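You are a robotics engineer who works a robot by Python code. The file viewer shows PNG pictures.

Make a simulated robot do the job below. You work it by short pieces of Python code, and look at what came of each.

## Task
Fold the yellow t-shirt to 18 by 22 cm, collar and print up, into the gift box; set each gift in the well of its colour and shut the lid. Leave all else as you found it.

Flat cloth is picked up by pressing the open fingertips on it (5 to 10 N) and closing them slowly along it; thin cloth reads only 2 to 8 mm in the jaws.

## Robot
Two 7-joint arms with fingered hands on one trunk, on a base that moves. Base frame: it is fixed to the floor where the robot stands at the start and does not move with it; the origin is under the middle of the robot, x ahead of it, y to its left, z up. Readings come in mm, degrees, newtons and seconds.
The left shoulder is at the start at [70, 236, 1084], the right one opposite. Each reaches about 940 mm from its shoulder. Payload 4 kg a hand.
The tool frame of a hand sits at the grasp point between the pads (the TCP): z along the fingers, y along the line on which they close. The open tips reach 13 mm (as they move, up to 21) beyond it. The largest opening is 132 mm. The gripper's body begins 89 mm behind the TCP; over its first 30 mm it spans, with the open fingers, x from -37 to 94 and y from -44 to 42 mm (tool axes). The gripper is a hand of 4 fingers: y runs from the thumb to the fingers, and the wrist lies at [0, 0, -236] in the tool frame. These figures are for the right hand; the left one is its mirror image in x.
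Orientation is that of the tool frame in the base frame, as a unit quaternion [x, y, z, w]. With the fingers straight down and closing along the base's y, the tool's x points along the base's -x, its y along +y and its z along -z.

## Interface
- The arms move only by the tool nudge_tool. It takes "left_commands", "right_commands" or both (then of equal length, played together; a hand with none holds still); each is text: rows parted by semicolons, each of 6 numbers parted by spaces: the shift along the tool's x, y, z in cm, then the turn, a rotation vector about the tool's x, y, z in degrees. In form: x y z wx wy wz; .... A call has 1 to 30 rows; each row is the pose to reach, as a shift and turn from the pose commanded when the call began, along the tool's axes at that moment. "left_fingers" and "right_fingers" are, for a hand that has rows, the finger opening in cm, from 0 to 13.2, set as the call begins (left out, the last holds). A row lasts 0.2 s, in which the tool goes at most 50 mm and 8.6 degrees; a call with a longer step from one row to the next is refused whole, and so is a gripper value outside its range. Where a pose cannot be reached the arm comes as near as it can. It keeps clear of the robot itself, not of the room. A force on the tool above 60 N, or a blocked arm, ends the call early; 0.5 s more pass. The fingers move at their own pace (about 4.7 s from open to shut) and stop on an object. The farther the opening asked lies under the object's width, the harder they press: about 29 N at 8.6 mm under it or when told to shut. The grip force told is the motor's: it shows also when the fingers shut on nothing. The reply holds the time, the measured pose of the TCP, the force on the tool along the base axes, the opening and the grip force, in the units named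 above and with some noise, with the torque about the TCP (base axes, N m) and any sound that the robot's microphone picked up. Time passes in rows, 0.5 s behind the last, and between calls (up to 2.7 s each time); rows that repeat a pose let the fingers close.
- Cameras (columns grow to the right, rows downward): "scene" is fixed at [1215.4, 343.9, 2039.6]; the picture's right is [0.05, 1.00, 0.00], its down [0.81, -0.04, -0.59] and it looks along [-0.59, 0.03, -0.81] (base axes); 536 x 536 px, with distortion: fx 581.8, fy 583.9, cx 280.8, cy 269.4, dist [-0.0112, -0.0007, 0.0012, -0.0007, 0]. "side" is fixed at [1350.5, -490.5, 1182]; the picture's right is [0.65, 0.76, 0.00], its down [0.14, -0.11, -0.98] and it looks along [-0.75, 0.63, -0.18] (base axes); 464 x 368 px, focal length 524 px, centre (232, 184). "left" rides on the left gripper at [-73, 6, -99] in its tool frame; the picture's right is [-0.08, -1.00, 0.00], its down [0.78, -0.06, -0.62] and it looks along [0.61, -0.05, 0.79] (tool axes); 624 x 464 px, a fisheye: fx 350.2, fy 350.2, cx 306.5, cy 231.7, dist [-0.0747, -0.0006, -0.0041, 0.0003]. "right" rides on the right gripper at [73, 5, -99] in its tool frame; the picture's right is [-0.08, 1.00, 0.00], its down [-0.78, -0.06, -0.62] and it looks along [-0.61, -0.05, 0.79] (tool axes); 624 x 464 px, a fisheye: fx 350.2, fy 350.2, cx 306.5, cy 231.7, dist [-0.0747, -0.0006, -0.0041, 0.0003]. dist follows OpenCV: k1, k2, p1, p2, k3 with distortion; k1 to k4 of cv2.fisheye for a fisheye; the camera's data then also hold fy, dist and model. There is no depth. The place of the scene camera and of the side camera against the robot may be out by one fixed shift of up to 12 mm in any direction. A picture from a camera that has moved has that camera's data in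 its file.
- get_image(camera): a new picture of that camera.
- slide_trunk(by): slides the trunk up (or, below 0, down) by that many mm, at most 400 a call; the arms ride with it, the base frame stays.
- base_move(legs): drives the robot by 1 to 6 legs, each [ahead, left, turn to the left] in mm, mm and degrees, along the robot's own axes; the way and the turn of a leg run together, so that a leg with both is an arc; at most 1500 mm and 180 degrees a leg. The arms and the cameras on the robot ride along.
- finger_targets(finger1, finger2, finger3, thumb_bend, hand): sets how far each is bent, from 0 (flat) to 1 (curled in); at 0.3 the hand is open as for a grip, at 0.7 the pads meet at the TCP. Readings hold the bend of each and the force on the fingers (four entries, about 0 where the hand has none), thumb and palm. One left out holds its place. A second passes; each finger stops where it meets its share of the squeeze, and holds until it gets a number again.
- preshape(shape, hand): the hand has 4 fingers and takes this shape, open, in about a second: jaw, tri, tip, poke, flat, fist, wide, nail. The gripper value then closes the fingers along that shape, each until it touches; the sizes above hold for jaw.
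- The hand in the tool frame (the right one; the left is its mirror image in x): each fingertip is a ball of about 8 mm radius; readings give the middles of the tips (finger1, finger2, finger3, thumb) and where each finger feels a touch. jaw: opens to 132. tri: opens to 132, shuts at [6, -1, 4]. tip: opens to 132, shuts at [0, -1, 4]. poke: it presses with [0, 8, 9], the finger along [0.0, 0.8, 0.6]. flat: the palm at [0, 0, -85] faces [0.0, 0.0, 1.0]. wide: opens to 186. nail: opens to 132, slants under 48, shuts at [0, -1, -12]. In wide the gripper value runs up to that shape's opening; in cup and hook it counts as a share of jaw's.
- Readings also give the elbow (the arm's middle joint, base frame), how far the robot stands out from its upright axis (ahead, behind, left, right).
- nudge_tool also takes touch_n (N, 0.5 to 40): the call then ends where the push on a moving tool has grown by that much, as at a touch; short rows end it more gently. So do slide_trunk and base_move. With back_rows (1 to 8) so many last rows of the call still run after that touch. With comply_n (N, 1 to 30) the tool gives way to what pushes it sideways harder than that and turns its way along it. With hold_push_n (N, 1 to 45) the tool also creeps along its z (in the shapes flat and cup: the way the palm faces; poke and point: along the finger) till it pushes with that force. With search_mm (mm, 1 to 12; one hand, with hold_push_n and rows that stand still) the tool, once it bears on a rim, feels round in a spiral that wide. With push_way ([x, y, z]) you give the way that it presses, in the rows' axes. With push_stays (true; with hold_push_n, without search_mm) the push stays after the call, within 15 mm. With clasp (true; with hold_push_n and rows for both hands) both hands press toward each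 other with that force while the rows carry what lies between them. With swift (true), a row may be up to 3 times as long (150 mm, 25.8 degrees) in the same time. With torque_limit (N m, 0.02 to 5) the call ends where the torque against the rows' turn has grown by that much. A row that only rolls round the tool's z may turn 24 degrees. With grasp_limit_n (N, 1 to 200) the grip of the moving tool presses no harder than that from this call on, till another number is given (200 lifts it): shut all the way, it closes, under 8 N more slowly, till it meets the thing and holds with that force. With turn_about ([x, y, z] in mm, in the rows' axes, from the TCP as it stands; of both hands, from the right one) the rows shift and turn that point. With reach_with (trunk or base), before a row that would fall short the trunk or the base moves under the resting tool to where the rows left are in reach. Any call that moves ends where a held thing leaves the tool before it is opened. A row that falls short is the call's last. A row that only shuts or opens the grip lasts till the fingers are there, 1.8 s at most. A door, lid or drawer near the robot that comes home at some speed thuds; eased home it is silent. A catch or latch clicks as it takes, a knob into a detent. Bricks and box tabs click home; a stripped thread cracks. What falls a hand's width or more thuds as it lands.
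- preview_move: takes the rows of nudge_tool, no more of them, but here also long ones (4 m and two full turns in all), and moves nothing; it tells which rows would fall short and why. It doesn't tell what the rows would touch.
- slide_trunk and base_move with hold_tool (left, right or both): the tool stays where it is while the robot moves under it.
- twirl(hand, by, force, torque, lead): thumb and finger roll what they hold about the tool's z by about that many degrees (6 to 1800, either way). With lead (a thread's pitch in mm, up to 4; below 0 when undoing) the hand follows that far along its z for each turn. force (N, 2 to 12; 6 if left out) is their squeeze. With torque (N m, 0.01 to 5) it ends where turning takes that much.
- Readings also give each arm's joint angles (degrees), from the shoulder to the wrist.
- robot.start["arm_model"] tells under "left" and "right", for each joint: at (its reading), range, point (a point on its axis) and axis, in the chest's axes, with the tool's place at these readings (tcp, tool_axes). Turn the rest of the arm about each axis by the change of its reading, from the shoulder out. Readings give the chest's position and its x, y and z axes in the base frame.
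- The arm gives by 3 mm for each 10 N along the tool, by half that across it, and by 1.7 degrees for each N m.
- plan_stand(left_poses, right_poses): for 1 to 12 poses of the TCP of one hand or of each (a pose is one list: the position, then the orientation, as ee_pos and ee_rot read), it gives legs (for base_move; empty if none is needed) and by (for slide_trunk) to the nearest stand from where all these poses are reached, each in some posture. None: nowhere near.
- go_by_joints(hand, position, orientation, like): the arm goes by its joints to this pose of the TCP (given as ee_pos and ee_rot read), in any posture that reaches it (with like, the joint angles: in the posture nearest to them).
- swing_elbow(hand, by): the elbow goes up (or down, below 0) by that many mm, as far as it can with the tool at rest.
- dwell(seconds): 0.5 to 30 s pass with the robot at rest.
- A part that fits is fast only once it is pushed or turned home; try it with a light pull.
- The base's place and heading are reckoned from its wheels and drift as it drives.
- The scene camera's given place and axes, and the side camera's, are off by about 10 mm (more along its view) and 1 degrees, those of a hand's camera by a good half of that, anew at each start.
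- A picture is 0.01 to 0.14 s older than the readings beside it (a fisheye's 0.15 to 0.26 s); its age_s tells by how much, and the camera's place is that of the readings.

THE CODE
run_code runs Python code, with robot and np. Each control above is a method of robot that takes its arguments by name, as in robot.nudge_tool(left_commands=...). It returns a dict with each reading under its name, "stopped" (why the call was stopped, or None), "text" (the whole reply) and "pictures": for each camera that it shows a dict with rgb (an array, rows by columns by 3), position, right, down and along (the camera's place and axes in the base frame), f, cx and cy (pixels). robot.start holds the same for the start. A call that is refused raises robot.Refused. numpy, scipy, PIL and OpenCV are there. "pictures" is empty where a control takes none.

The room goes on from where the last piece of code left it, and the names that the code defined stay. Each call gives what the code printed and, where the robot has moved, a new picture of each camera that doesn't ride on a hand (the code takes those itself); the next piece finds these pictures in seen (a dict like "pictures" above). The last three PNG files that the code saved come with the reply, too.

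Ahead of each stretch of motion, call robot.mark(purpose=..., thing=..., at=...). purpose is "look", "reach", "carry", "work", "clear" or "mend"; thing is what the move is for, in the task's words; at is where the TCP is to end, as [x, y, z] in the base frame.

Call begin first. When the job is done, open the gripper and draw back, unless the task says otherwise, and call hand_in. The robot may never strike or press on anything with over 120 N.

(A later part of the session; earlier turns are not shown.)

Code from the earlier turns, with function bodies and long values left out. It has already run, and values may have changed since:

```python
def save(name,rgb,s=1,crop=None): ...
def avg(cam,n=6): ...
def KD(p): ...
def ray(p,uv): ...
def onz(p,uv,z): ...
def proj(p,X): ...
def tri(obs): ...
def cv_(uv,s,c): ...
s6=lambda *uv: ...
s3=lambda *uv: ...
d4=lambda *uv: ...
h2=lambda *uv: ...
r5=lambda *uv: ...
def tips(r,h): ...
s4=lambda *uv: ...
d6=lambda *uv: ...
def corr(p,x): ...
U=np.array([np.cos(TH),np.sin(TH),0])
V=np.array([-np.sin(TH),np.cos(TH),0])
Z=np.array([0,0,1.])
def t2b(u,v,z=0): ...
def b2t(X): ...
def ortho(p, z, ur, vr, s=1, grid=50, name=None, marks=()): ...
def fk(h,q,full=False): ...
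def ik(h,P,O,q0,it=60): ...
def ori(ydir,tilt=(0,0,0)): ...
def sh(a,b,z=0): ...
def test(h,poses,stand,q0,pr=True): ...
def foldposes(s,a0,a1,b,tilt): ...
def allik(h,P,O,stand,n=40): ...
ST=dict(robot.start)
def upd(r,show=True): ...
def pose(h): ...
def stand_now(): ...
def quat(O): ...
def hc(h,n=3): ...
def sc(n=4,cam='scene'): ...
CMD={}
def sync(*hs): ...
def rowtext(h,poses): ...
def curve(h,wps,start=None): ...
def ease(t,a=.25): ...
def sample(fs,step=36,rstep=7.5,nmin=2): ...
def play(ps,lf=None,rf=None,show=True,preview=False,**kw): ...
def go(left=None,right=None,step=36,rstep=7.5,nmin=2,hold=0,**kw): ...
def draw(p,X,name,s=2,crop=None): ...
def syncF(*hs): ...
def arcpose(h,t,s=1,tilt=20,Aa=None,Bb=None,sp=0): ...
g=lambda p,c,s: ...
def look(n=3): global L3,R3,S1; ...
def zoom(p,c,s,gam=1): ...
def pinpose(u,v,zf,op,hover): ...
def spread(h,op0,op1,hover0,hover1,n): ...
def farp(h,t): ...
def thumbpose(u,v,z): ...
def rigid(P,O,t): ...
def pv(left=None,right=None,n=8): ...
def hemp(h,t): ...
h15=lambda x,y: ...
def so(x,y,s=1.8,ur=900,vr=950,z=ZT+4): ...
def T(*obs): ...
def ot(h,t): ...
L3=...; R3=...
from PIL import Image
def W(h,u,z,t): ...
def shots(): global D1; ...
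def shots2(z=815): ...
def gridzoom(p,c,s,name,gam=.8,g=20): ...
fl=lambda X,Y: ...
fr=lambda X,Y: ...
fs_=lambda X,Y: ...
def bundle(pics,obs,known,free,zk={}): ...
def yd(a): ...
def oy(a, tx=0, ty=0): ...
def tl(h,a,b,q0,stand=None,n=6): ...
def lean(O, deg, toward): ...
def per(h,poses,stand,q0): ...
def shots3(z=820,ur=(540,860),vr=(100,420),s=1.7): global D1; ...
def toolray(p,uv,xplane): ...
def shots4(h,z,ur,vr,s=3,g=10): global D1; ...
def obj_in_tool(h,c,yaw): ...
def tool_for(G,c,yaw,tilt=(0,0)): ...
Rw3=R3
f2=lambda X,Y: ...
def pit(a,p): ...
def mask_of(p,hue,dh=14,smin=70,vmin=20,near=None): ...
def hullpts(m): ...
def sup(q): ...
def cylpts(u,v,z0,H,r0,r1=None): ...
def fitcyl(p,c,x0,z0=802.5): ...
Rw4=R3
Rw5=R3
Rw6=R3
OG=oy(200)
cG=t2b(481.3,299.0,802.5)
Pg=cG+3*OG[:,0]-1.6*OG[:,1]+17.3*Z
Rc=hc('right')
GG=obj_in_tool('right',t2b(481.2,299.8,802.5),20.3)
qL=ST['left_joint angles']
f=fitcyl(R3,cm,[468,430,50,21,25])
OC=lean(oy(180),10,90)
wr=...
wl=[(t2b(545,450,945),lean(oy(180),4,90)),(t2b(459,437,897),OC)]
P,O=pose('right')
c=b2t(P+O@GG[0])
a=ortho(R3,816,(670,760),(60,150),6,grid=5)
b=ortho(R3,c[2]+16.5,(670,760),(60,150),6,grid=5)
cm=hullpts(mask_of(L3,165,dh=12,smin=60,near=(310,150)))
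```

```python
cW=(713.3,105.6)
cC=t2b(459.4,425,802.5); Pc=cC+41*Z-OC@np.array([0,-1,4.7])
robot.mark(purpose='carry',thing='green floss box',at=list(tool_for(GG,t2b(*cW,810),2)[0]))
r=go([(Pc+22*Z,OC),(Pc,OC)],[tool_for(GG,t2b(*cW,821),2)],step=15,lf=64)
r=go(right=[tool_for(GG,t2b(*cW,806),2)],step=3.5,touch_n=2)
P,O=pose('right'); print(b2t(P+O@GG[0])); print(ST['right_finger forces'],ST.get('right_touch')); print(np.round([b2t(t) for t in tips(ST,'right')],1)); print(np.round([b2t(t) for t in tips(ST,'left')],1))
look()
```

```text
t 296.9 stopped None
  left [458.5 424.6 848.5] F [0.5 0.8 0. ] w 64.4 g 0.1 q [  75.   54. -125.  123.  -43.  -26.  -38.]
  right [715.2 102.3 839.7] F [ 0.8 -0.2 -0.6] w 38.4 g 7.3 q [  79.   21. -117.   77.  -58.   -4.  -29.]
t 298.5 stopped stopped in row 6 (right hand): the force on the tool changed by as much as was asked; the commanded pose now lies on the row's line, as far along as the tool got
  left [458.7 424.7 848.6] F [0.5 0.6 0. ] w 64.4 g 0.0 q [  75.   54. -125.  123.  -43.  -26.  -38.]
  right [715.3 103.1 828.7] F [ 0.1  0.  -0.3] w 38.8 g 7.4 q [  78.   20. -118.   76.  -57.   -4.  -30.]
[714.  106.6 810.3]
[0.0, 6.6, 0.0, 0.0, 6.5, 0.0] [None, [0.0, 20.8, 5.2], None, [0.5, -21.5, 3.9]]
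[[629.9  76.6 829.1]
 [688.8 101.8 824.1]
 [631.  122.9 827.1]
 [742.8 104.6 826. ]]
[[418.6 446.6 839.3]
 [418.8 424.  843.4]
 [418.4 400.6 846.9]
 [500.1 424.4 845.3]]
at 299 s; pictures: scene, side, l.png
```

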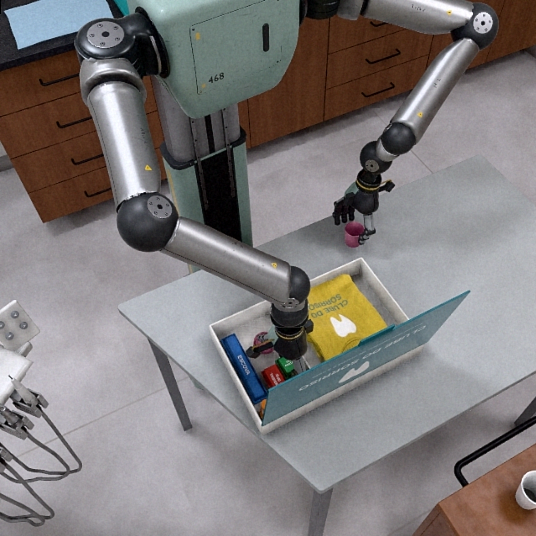

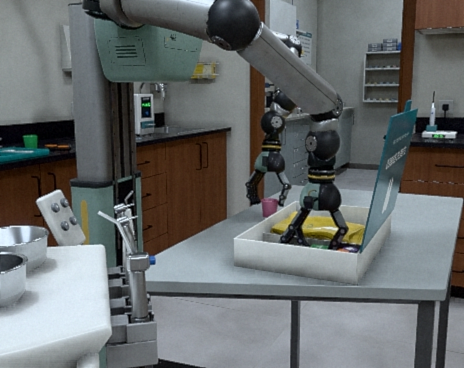

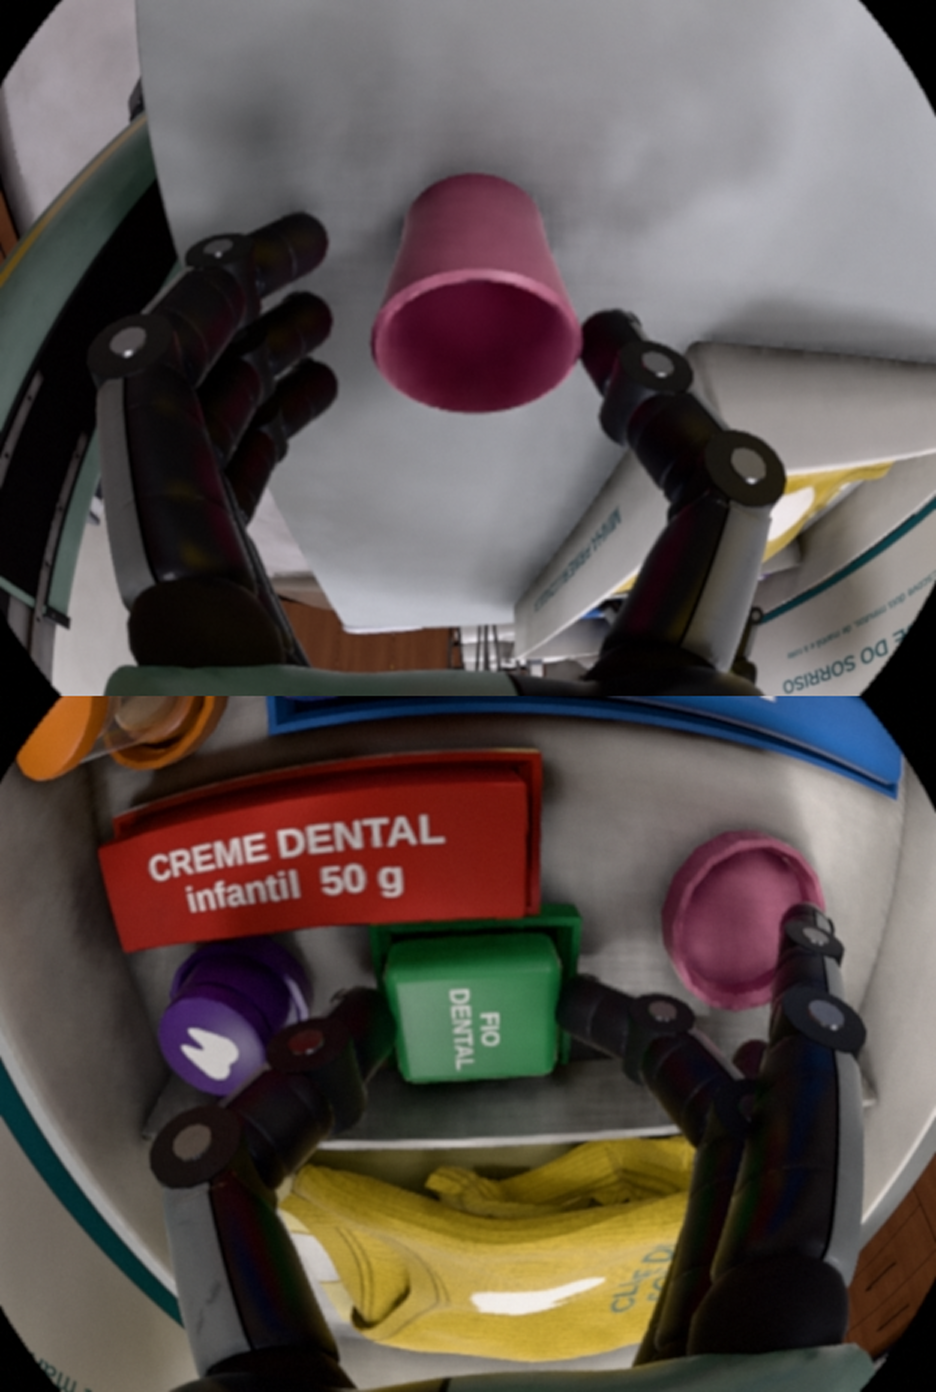

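```python
sync('right'); P,O=CMD['right']; Pl,Ol=CMD['left']
robot.mark(purpose='reach',thing='pink cup',at=list(Pl+2.5*U))
r=play({'right':[(P,O)]*4+[(P+6*Z,O),(P+18*Z,O),(P+32*Z,O)],'left':[(Pl+1.5*U,Ol)]+[(Pl+2.7*U,Ol)]*6},rf=49,lf=30,grasp_limit_n=6)
print(ST['left_finger forces'],ST['left_fingertips'],ST.get('left_touch'))
look()
cm=hullpts(mask_of(L3,165,dh=12,smin=75,vmin=45,near=(310,180))); print(fitcyl(L3,cm,[460,425,50,21,25]))
```

```text
t 300.4 stopped None
  left [461.4 424.9 848.9] F [0.6 0.6 0.2] w 42.4 g 6.1 q [  75.   53. -125.  122.  -43.  -25.  -38.]
  right [715.4 102.1 861.8] F [ 0.2 -0.3 -0.5] w 48.4 g 0.0 q [  81.   22. -116.   80.  -60.   -4.  -28.]
[0.1, 4.0, 0.0, 0.0, 4.3, 0.0] [[-22.9, 26.0, 5.0], [0.0, 32.5, 4.6], [23.7, 25.2, 4.0], [0.1, -29.7, 3.3]] [None, [-0.4, 25.4, 4.8], None, [0.0, -22.9, 3.3]]
(array([457.1, 425.2,  50.5,  21. ,  26.3]), np.float64(0.5698638121245766))
at 300 s; pictures: scene, side, l.png
```

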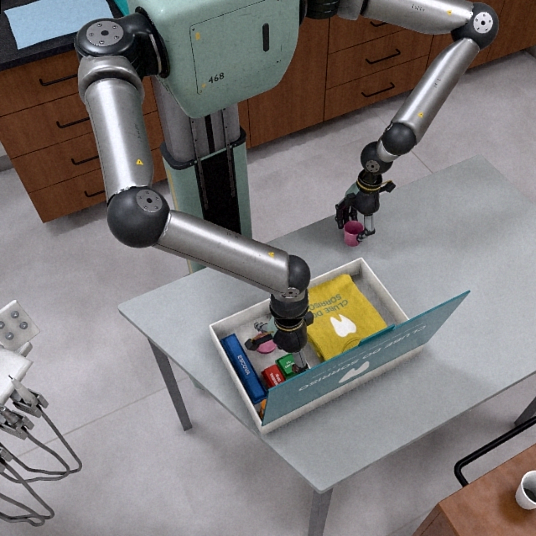

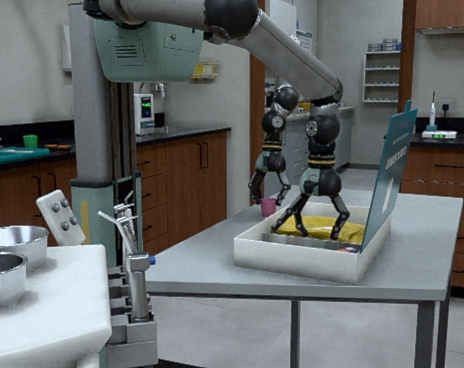

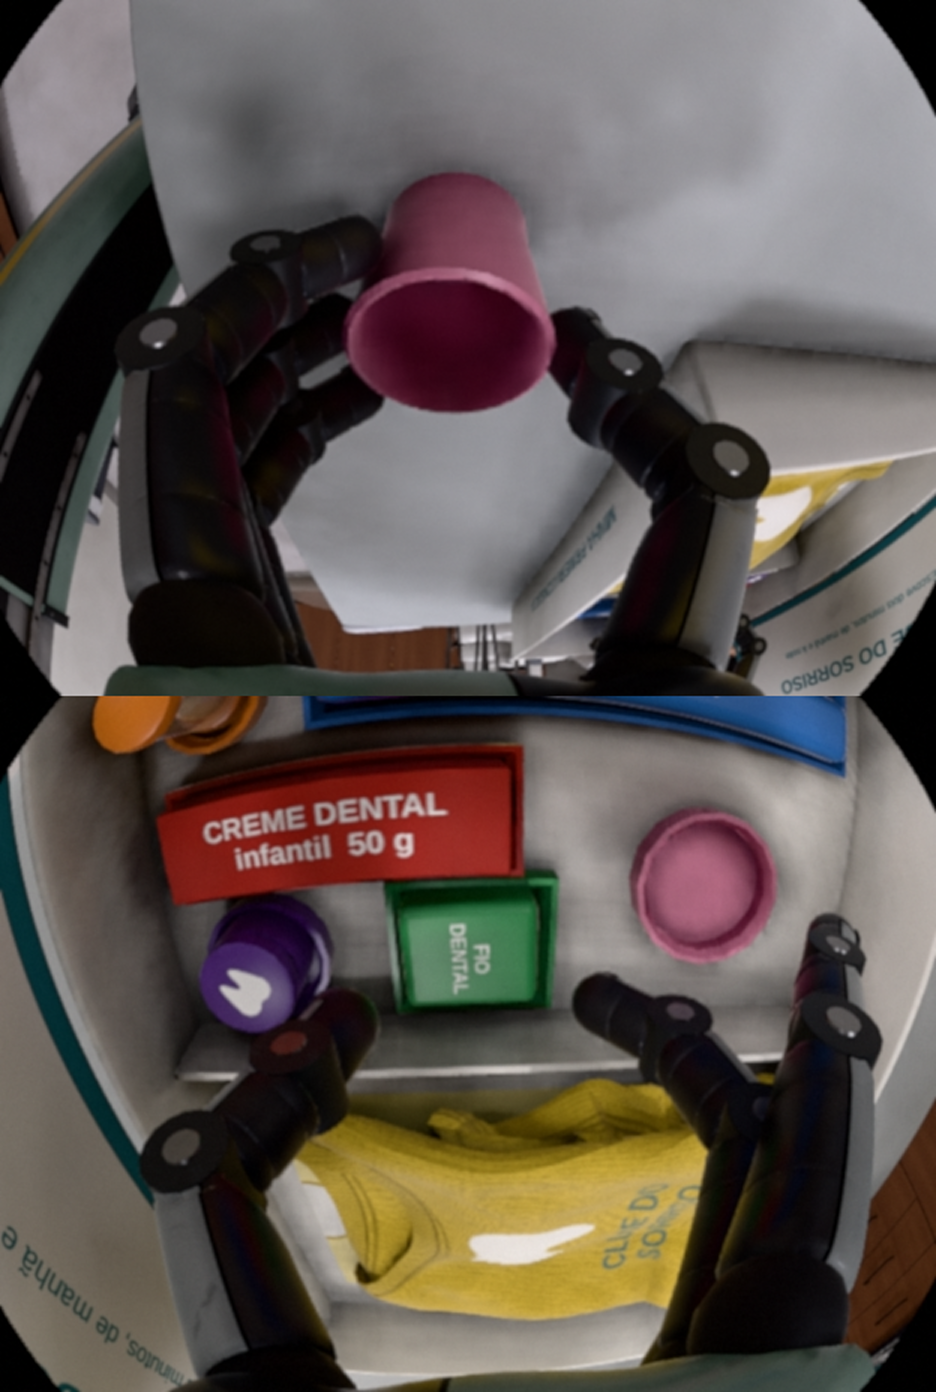

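```python
Rw8=R3
GC=obj_in_tool('left',t2b(457.3,425.1,802.5),0); print(GC[0])
wl=[tool_for(GC,t2b(458,424,840),0),tool_for(GC,t2b(490,385,885),0),tool_for(GC,t2b(570,230,892),0),tool_for(GC,t2b(620,105,878),0),tool_for(GC,t2b(627,84,845),0)]
wr=[(t2b(712,85,915),oy(182)),(t2b(712,-20,1010),lean(oy(180),10,180)),(t2b(735,-85,1110),lean(oy(180),20,180))]
print(pv(wl,wr,n=14))
robot.mark(purpose='carry',thing='pink cup',at=list(wl[-1][0]))
r=go(wl,wr,step=32)
print(np.round([b2t(t) for t in tips(ST,'left')],1),ST['left_finger forces'])
look(); print(b2t(L3['position']))
P,O=pose('left'); c=b2t(P+O@GC[0]); print(c)
a=ortho(L3,816,(585,675),(35,135),7,grid=5,name='o.png')
```

```text
[-8.3  4.2 45.6]
every row is in reach
t 305.7 stopped None
  left [631.8  83.7 892.7] F [0.7 0.6 0. ] w 42.4 g 5.9 q [  79.   -7. -111.   75.  -58.   -4.  -13.]
  right [ 734.5  -85.6 1110.5] F [ 0.6 -0.2  0.7] w 48.4 g 0.1 q [ 109.   63. -110.  118.  -74.  -11.  -31.]
[[605.9 105.4 883.5]
 [599.3  82.9 888. ]
 [606.6  59.7 892.9]
 [661.5  83.  889.7]] [0.2, 4.1, 0.0, 0.0, 4.2, 0.0]
[624.6 178.7 980.6]
[627.8  83.7 846.3]
at 306 s; pictures: scene, side, l.png, o.png
```

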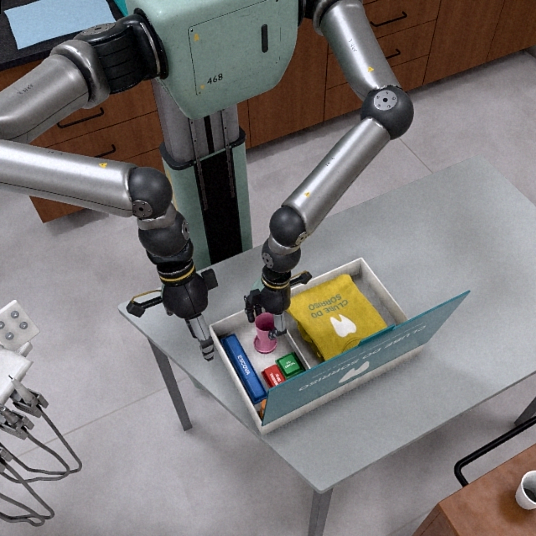

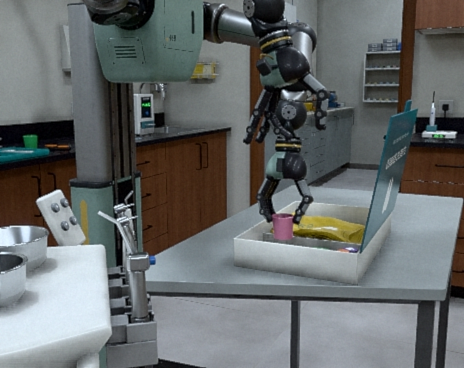

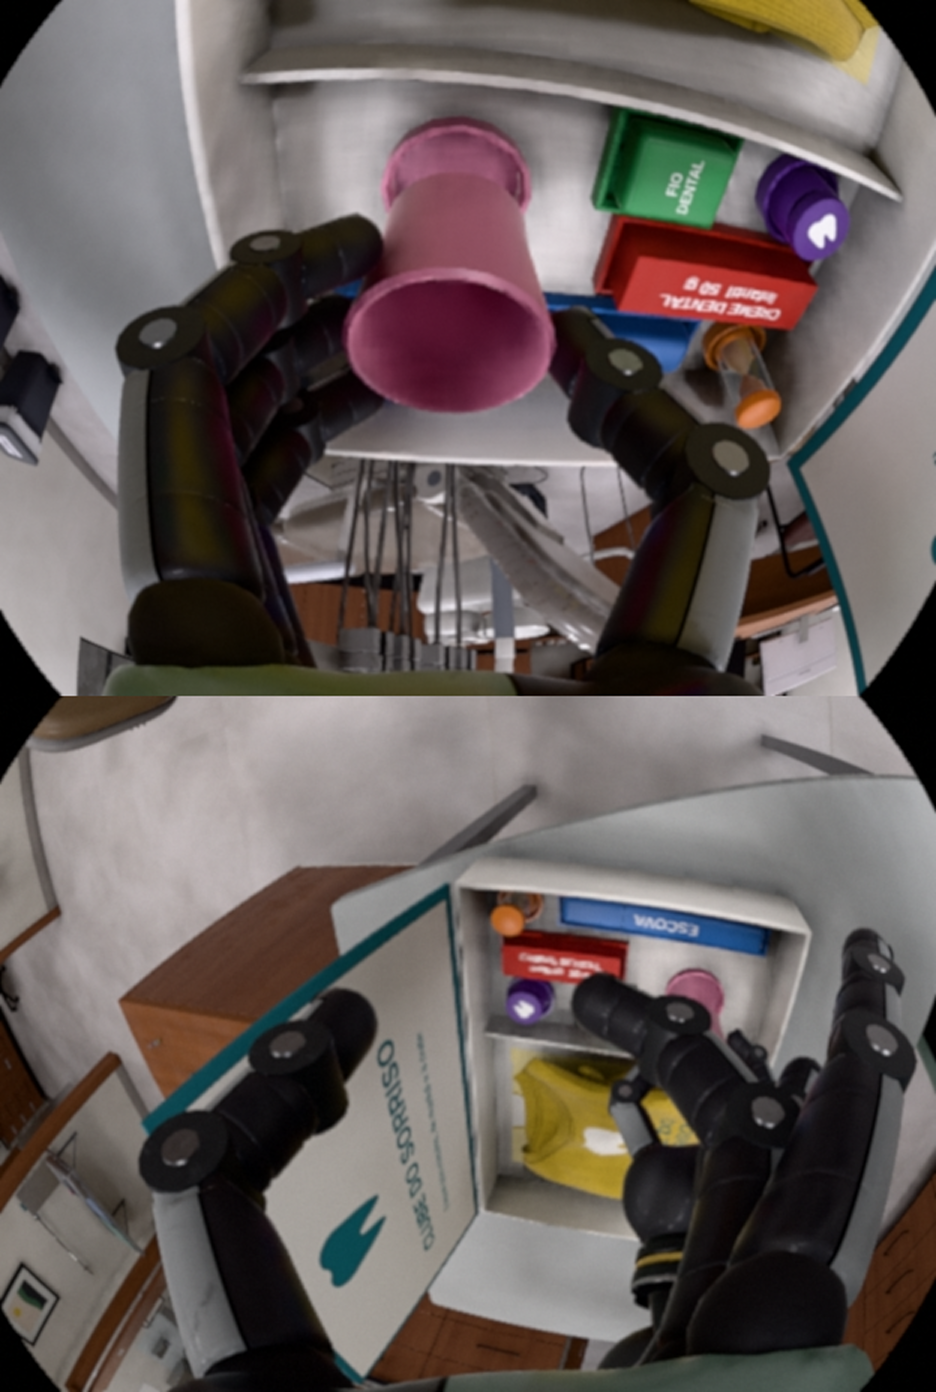

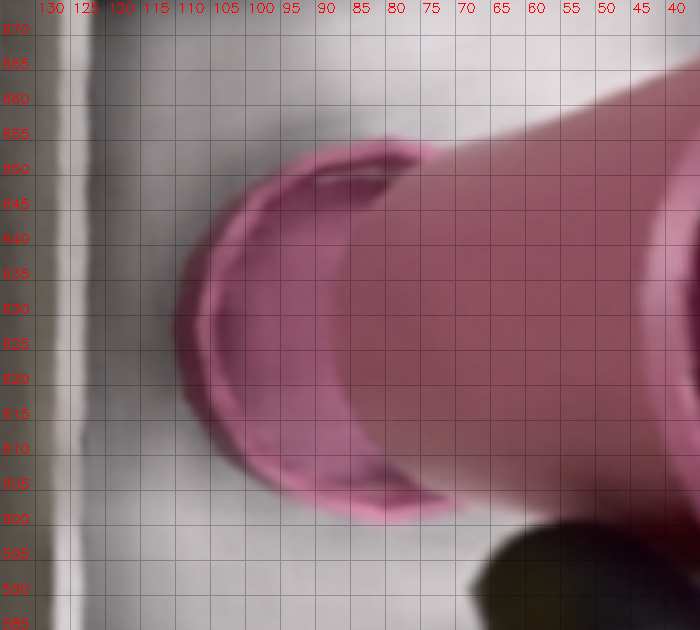

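```python
cW=(627.5,80.0)
robot.mark(purpose='carry',thing='pink cup',at=list(tool_for(GC,t2b(*cW,807),0)[0]))
r=go(left=[tool_for(GC,t2b(*cW,821),0)],step=10)
r=go(left=[tool_for(GC,t2b(*cW,803.5),0)],step=3.5,touch_n=2)
P,O=pose('left'); print(b2t(P+O@GC[0])); print(ST['left_finger forces'],ST.get('left_touch'))
look()
```

```text
t 306.7 stopped None
  left [632.   79.2 868.8] F [0.8 0.7 0.1] w 42.4 g 5.9 q [  76.   -9. -113.   71.  -56.   -4.  -15.]
  right [ 734.5  -86.1 1110.4] F [ 0.7 -0.2  0.8] w 48.4 g 0.1 q [ 109.   63. -110.  118.  -74.  -11.  -31.]
t 308.6 stopped None
  left [632.3  78.7 852. ] F [0.6 0.5 0.3] w 42.4 g 5.8 q [  75.   -9. -114.   68.  -54.   -4.  -17.]
  right [ 734.4  -86.1 1110.4] F [ 0.7 -0.2  0.8] w 48.4 g 0.1 q [ 109.   63. -110.  118.  -74.  -11.  -31.]
[628.3  78.6 805.6]
[0.1, 4.0, 0.0, 0.1, 4.3, 0.0] [None, [0.1, 25.8, 4.7], None, [0.1, -23.0, 3.0]]
at 309 s; pictures: scene, side, l.png
```

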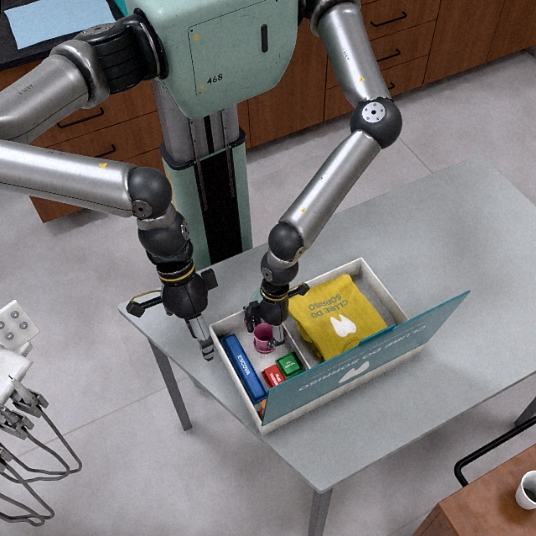

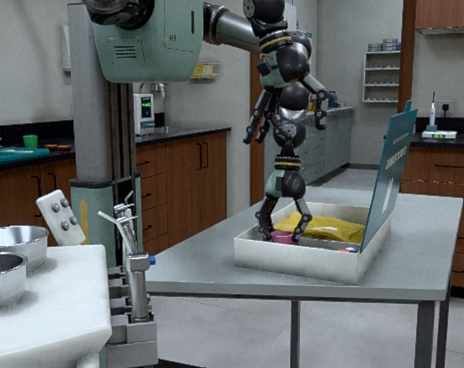

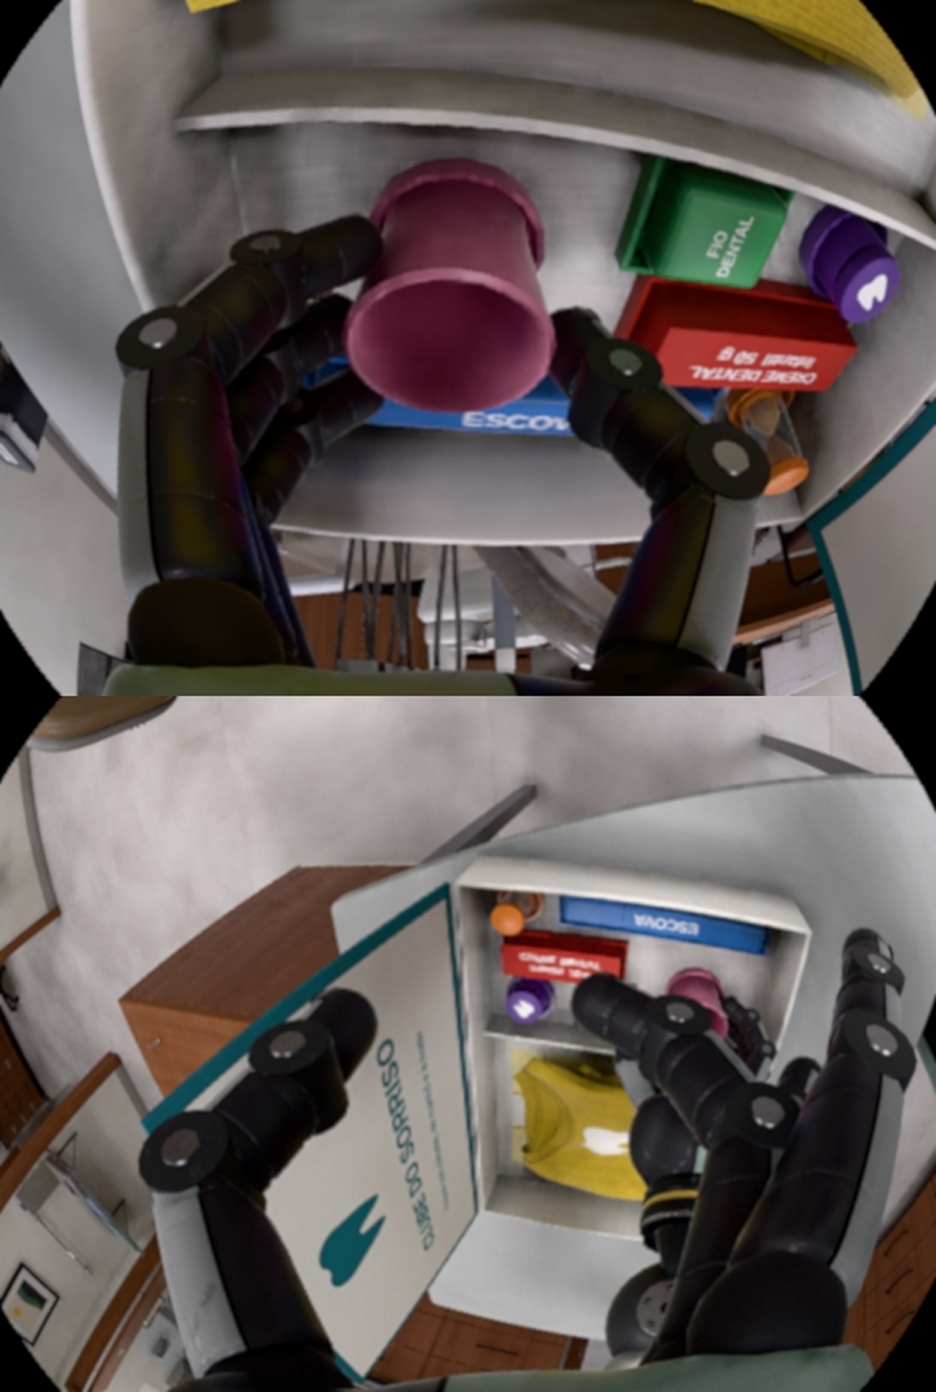

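```python
P,O=CMD['left']
robot.mark(purpose='clear',thing='pink cup',at=list(t2b(668,300,985)))
r=play({'left':[(P,O)]*4},lf=62)
r=go(left=[(P+28*Z+2*V,O),(P+62*Z+25*V+4*U,O),(t2b(655,210,965),lean(oy(180),2,90)),(t2b(668,300,985),lean(oy(180),8,270))],step=34,lf=110)
shots3(z=825,ur=(540,840),vr=(110,400),s=1.8)
gridzoom(L3,(0,0,624,464),2,'l.png',gam=.8,g=40);
```

```text
t 310.5 stopped None
  left [632.2  78.8 852. ] F [0.6 0.7 0.2] w 61.2 g 0.1 q [  75.   -9. -114.   68.  -54.   -4.  -17.]
  right [ 734.5  -86.  1110.5] F [ 0.6 -0.1  0.8] w 48.4 g 0.1 q [ 109.   63. -110.  118.  -74.  -11.  -31.]
t 313.5 stopped None
  left [667.5 299.4 987.6] F [ 0.6  0.5 -0.1] w 109.2 g 0.1 q [  98.    9. -118.   93.  -71.    5.  -12.]
  right [ 734.2  -85.7 1110.7] F [0.4 0.3 0.9] w 48.4 g 0.1 q [ 109.   63. -110.  118.  -73.  -11.  -31.]
at 314 s; pictures: scene, side, o.png, d.png, l.png
```

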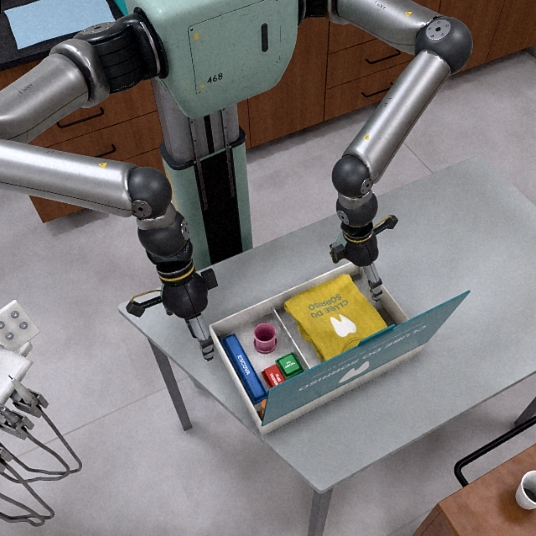

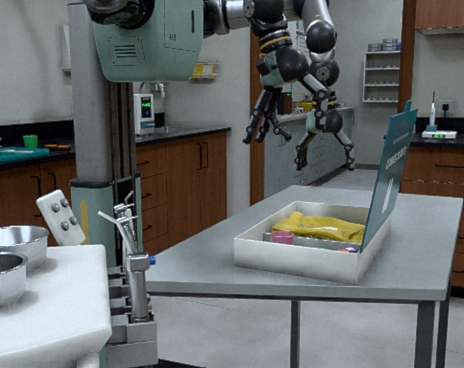

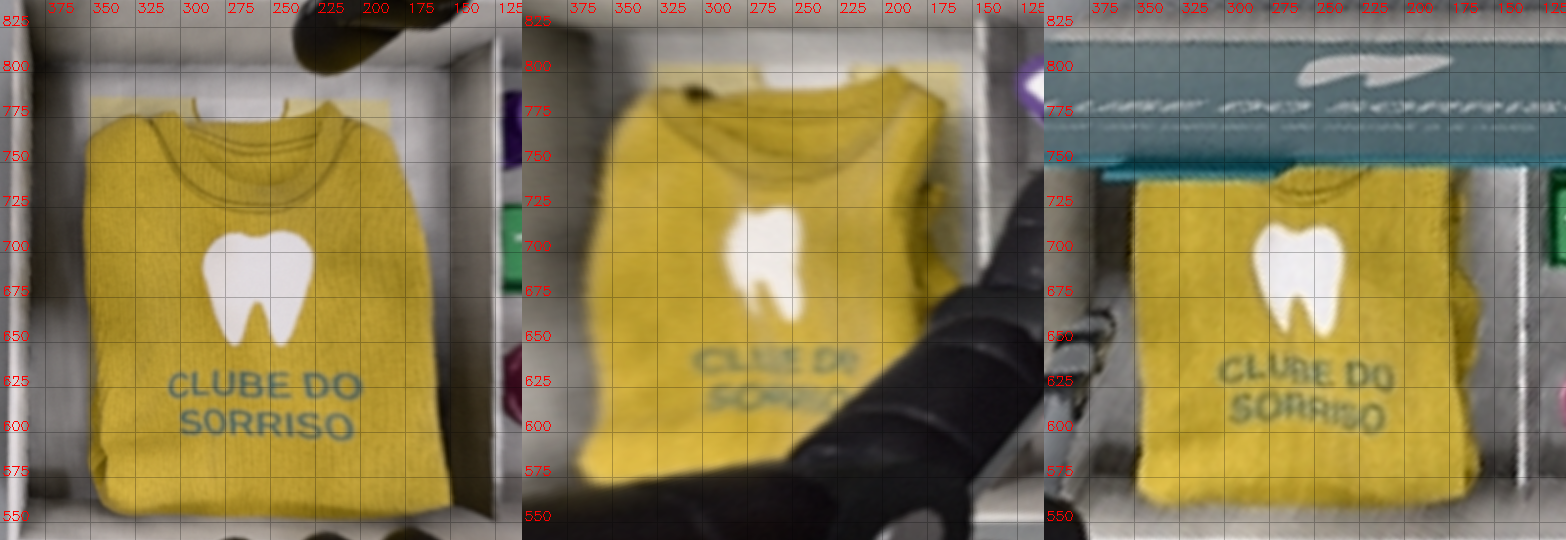

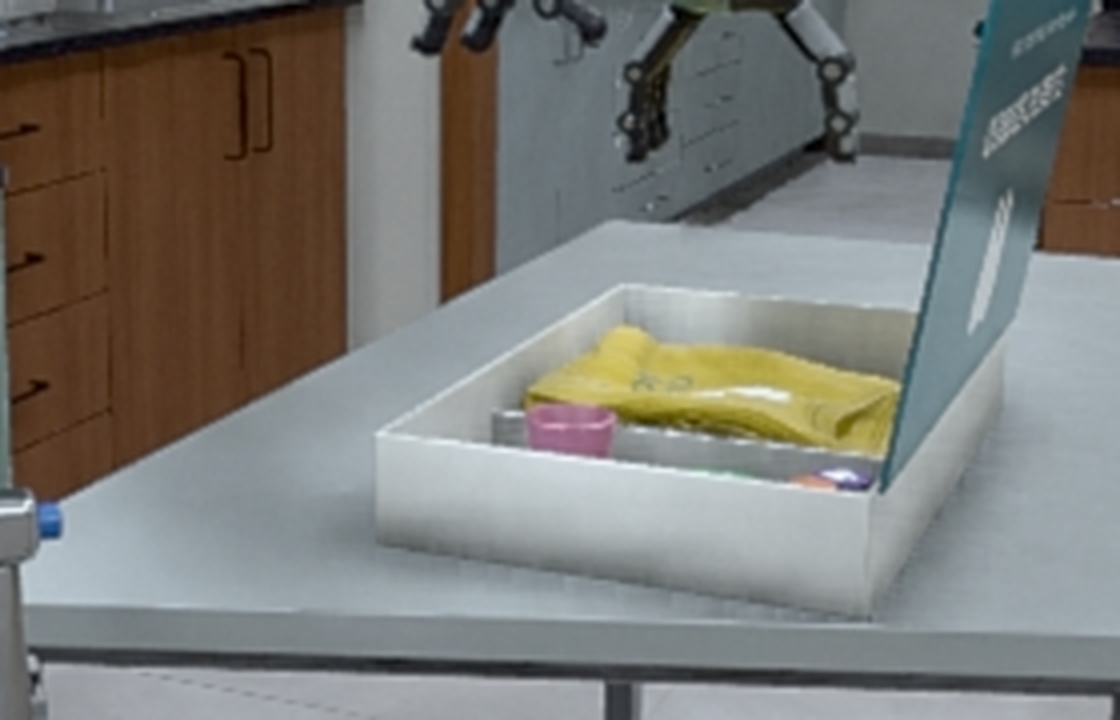

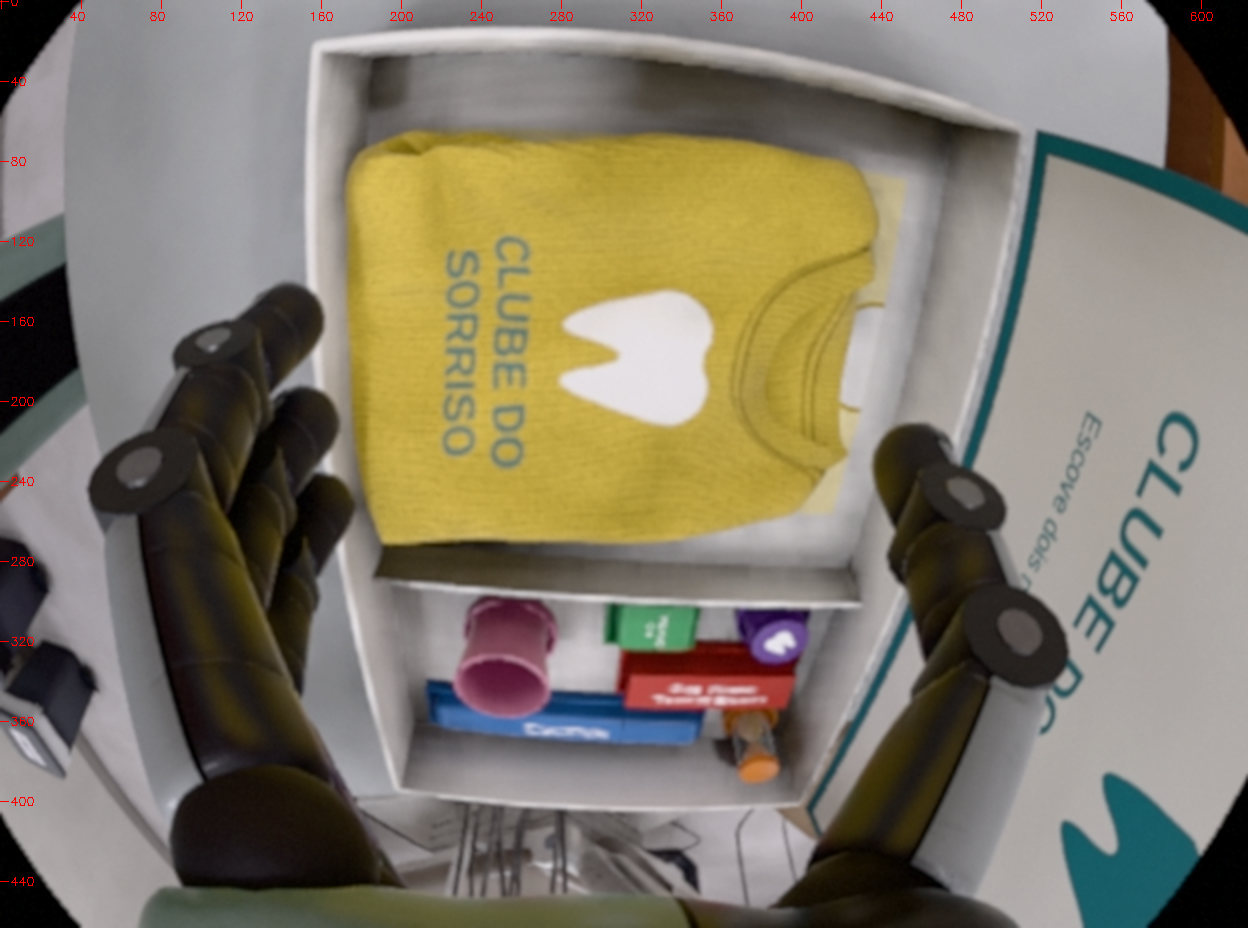

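```python
Lf,Sf,Df=L3,sc(12),sc(12,'side')
gridzoom(Sf,(240,280,490,445),5,'a.png',g=10); gridzoom(Df,(340,85,440,270),6,'b.png',g=10);
```

```text
at 314 s; pictures: a.png, b.png
```

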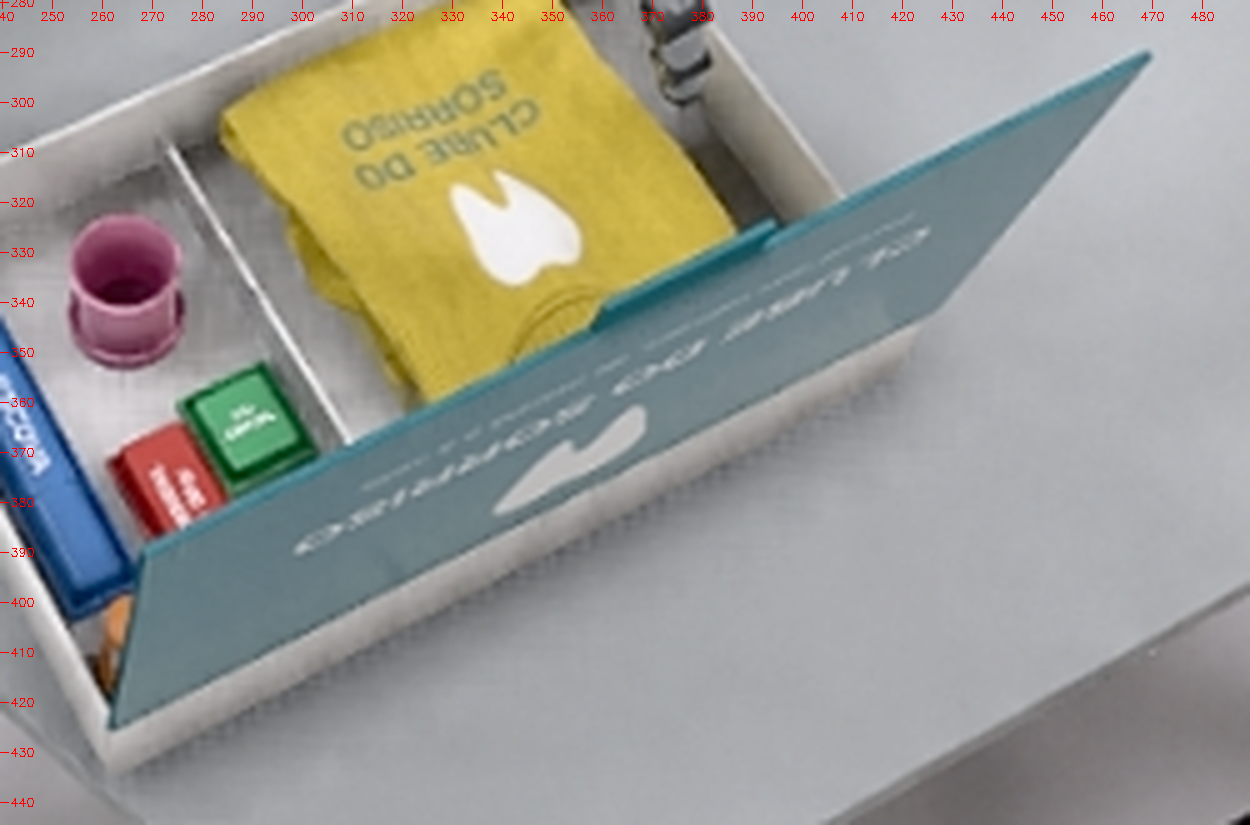

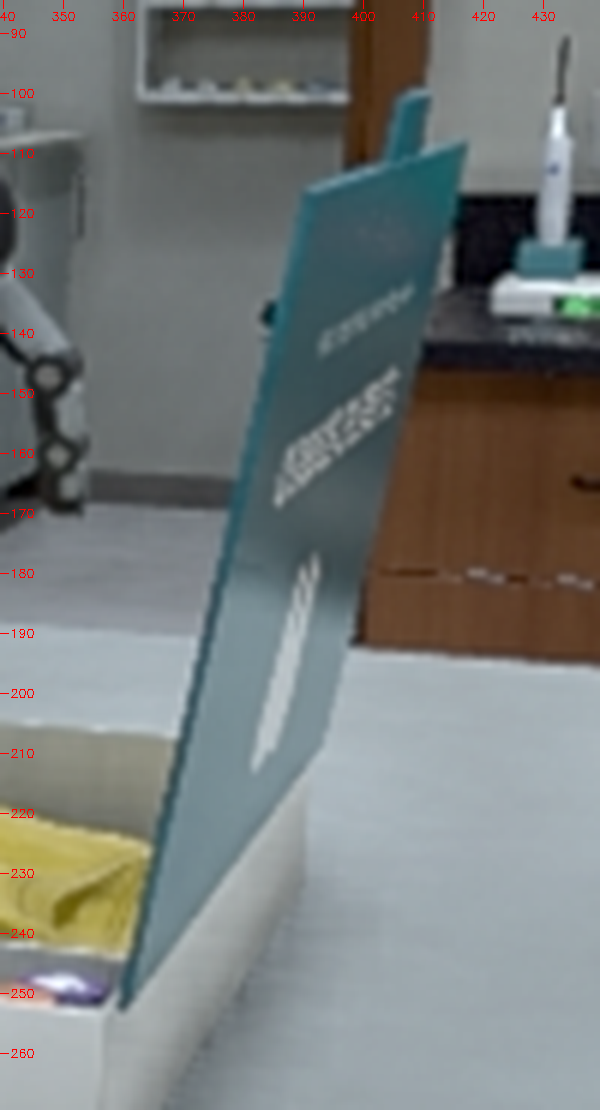

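```python
fa=lambda X,Y:(240+(X+.5)/5-.5,280+(Y+.5)/5-.5); fb=lambda X,Y:(340+(X+.5)/6-.5,85+(Y+.5)/6-.5)
for nm,a,b in[('top right',(145,553),(305,192)),('top left',(1150,55),(466,143)),('hinge right',(110,728),(122,1008)),('hinge left',(935,310),(325,745)),('tab right',(605,300),(400,97)),('tab left',(774,222),(428,90))]:
    print(nm,T((Sf,fa(*a)),(Df,fb(*b))))
print('right-told hinge',T((Rw4,f2(36,498)),(Rw6,f2(188,222)),(Rw5,f2(65,347)),(Rw3,f2(55,310))))
print('right-told back rim inner corner',T((Rw4,f2(50,474)),(Rw6,f2(216,214)),(Rw5,f2(78,327)),(Rw3,f2(78,312))))
print(ST['trunk travel left (down, up)'])
```

```text
top right (array([ 875.5,  -29.2, 1129.2]), [0.8, 0.8])
top left (array([ 876.6,  386. , 1127.6]), [0.1, 0.1])
hinge right (array([830.1, -27.7, 868.9]), [0.1, 0.1])
hinge left (array([832.4, 385.1, 866.7]), [0.6, 0.6])
tab right (array([ 878.8,  144.5, 1153.1]), [0.3, 0.3])
tab left (array([ 880.5,  211.6, 1153.7]), [0.1, 0.1])
right-told hinge (array([831.3, -20.5, 868.2]), [1.4, 0.6, 0.8, 1.3])
right-told back rim inner corner (array([823.8, -16.7, 864.9]), [1.5, 1.9, 1.2, 1.3])
[-868.0, 72.0]
at 314 s; pictures: none, as the robot has not moved
```

```python
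HU,HZ,VT=827.5,865.5,183.
def lidpose(phi,t,r=277,off=2.):
    f=np.radians(phi); er=-np.cos(f)*U+np.sin(f)*Z; n=np.sin(f)*U+np.cos(f)*Z
    O=lean(oy(180),t,180); return (t2b(HU,VT,HZ)+r*er+off*n-O@np.array([0,-1,4.5]),O)
for t0,t1 in((15,70),(25,68)):
    tt=lambda phi:t1+(t0-t1)*phi/100
    w=[(t2b(765,10,1180),lean(oy(180),20,180)),(t2b(845,145,1200),lean(oy(180),t0+2,180)),lidpose(100,t0,325)]
    arc=[lidpose(p,tt(p)) for p in range(100,-1,-10)]
    print(t0,t1,pv(right=w+arc,n=30))
    o,q=test('right',w+arc,stand_now(),ST['right_joint angles'],pr=(t0==15))
```

```text
15 70 right hand would fall short: row 18, 19, 20, 21, 22, 23, 24, 25, 26, 27, 28, 29, 30 (row 18: the arm would meet the other arm; short by 29.0 mm and 3.0 degrees; another posture of the arm reaches the last pose; with reach_with the
   right [ 765.   10. 1180.] [ 117.   44. -110.  111.  -76.   -1.  -19.] 0.0 elbow [ 526. -238. 1501.]
   right [ 845.  145. 1200.] [ 114.   17. -110.   78.  -75.    9.  -23.] 0.0 elbow [ 583.  -82. 1518.]
   right [ 884.  183. 1189.] [ 111.    5. -114.   58.  -74.   17.  -31.] 0.0 elbow [ 591.   -9. 1501.]
   right [ 875.  183. 1142.] [ 106.    7. -113.   62.  -72.   11.  -28.] 0.0 elbow [ 599.  -22. 1476.]
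   right [ 827.  183. 1146.] [ 109.   14. -110.   84.  -71.   -0.  -15.] 0.0 elbow [ 594.  -66. 1491.]
   right [ 778.  183. 1142.] [ 111.   17. -111.  101.  -71.   -9.   -1.] 0.0 elbow [ 589.  -82. 1502.]
   right [ 731.  183. 1130.] [ 113.   15. -114.  114.  -72.  -17.   13.] 0.0 elbow [ 586.  -73. 1514.]
   right [ 687.  183. 1109.] [ 115.    8. -119.  124.  -73.  -25.   30.] 0.0 elbow [ 583.  -30. 1526.]
   right [ 647.  183. 1082.] [ 117.   -7. -127.  130.  -74.  -31.   51.] 0.0 elbow [ 567.   55. 1530.]
   right [ 613.  183. 1047.] [ 112.  -22. -133.  130.  -83.  -35.   73.] 2.3 elbow [ 546.  138. 1486.]
   right [ 584.  183. 1008.] [ 104.  -22. -137.  128.  -83.  -40.   76.] 36.0 elbow [ 557.  137. 1447.]
   right [564. 183. 964.] [  95.  -22. -143.  123.  -83.  -46.   78.] 64.6 elbow [ 563.  136. 1395.]
   right [551. 183. 917.] [  85.  -22. -146.  114.  -83.  -52.   75.] 83.9 elbow [ 559.  134. 1337.]
   right [546. 183. 868.] [  57.   -0. -145.  101.   -7. -114.  -26.] 2.9 elbow [ 537.    5. 1180.]
25 68 right hand would fall short: row 17, 18, 19, 20, 21, 22, 23, 24, 25, 26, 27, 28, 29, 30 (row 17: the arm would meet the other arm; short by 25.0 mm and 2.0 degrees; another posture of the arm reaches the last pose; with reach_with
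at 314 s; pictures: scene, side
```

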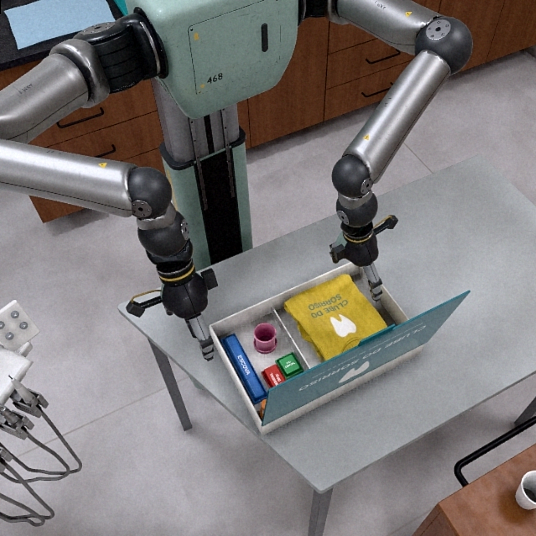

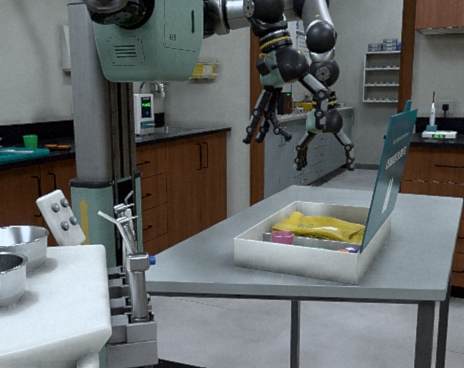

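```python
def lidpose(phi,t,rf,D=44,off=-8.,v=VT,side=0):
    f=np.radians(phi); er=-np.cos(f)*U+np.sin(f)*Z; n=np.sin(f)*U+np.cos(f)*Z
    O=lean(lean(oy(180),side,270),t,180); return (t2b(HU,v,HZ)+rf*er+off*n-O@np.array([0,D/2-1,5]),O)
PH=np.arange(100,-1,-5)
for h in('right','left'):
  for zc in(1390,1250,1120):
    for t0,t1,sd in((10,30,0),(10,40,0),(12,35,12)):
        s_=sd if h=='right' else -sd
        arc=[lidpose(p,t1+(t0-t1)*p/100,np.interp(p,[30,90],[281,266]),side=s_) for p in PH]
        w=[(t2b(765,10 if h=='right' else 330,1180),lean(oy(180),20,180)),(t2b(845,183,1200),lean(oy(180),t0+2,180))]
        o,q=test(h,w+arc,stand_now()[:3]+(zc,),ST[h+'_joint angles'],pr=False); print(h,zc,t0,t1,sd,o[:,0].max().round(1),o[:,1].min().round(1),q.round())
```

```text
right 1390 10 30 0 0.2 8.1 [  83.   -7. -136.  112.  -70.  -47.   41.]
right 1390 10 40 0 0.2 1.0 [  80.  -19. -144.  110.  -83.  -51.   64.]
right 1390 12 35 12 0.1 8.1 [  77.   11. -135.  119.  -45.  -69.    8.]
right 1250 10 30 0 0.1 4.7 [ 111.  -12. -129.  132.  -69.  -28.   55.]
right 1250 10 40 0 2.1 1.0 [ 106.  -22. -130.  132.  -83.  -33.   74.]
right 1250 12 35 12 3.6 1.0 [ 104.   -5. -131.  138.  -73.  -50.   56.]
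right 1120 10 30 0 21.3 1.0 [ 144.   -8. -121.  141.  -51.   -7.   54.]
right 1120 10 40 0 21.3 1.0 [ 129.  -12. -111.  143.  -80.  -14.   68.]
right 1120 12 35 12 28.6 1.0 [ 115.    8. -105.  143.  -83.  -23.   50.]
left 1390 10 30 0 4.5 1.0 [  82.  -13. -132.  105.  -66.  -45.   27.]
left 1390 10 40 0 4.5 1.0 [  76.  -19. -135.  103.  -80.  -56.   43.]
left 1390 12 35 12 0.2 11.6 [  77.    4. -132.  113.  -39.  -63.   -5.]
left 1250 10 30 0 12.5 1.0 [ 111.  -18. -124.  123.  -66.  -26.   43.]
left 1250 10 40 0 12.5 1.0 [ 103.  -22. -124.  124.  -83.  -36.   57.]
left 1250 12 35 12 0.3 1.9 [ 101.   -6. -124.  130.  -66.  -48.   36.]
left 1120 10 30 0 66.8 1.0 [ 140.  -12. -115.  132.  -53.   -6.   44.]
left 1120 10 40 0 66.8 1.0 [ 134.  -18. -110.  136.  -70.  -15.   56.]
left 1120 12 35 12 26.5 1.0 [ 145.  -11. -123.  141.  -39.  -24.   44.]
at 314 s; pictures: none, as the robot has not moved
```

```python
def LP_(p,dr=0,**k): return lidpose(p,33+(12-33)*p/100,np.interp(p,[30,90],[281,266])+dr,side=7,**k)
wl=[(t2b(630,420,1010),oy(180)),(t2b(570,530,1010),oy(180))]
wr=[(t2b(765,-10,1180),lean(oy(180),18,180)),(t2b(845,130,1205),LP_(100)[1]),LP_(100,60,off=-19.5)]
print(pv([wl[-1]]+[(wl[-1][0]+.01*i*Z,wl[-1][1]) for i in range(1,3)],None))
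n=24; fR=curve('right',wr+[LP_(p) for p in PH]); 
t=robot.preview_move(left_commands=rowtext('left',[wl[-1]]*n),right_commands=rowtext('right',[fR((i+1)/n) for i in range(n)]))['text']; print(t[:400])
```

```text
every row is in reach
every row is in reach
left fingertips at the last pose, as now bent (base frame): [[226.0, 714.0, 1005.0], [235.0, 693.0, 1006.0], [245.0, 673.0, 1005.0], [351.0, 748.0, 1007.0]]
right fingertips at the last pose, as now bent (base frame): [[359.0, 341.0, 825.0], [410.0, 392.0, 852.0], [343.0, 384.0, 829.0], [459.0, 415.0, 890.0]]
at 314 s; pictures: scene, side
```

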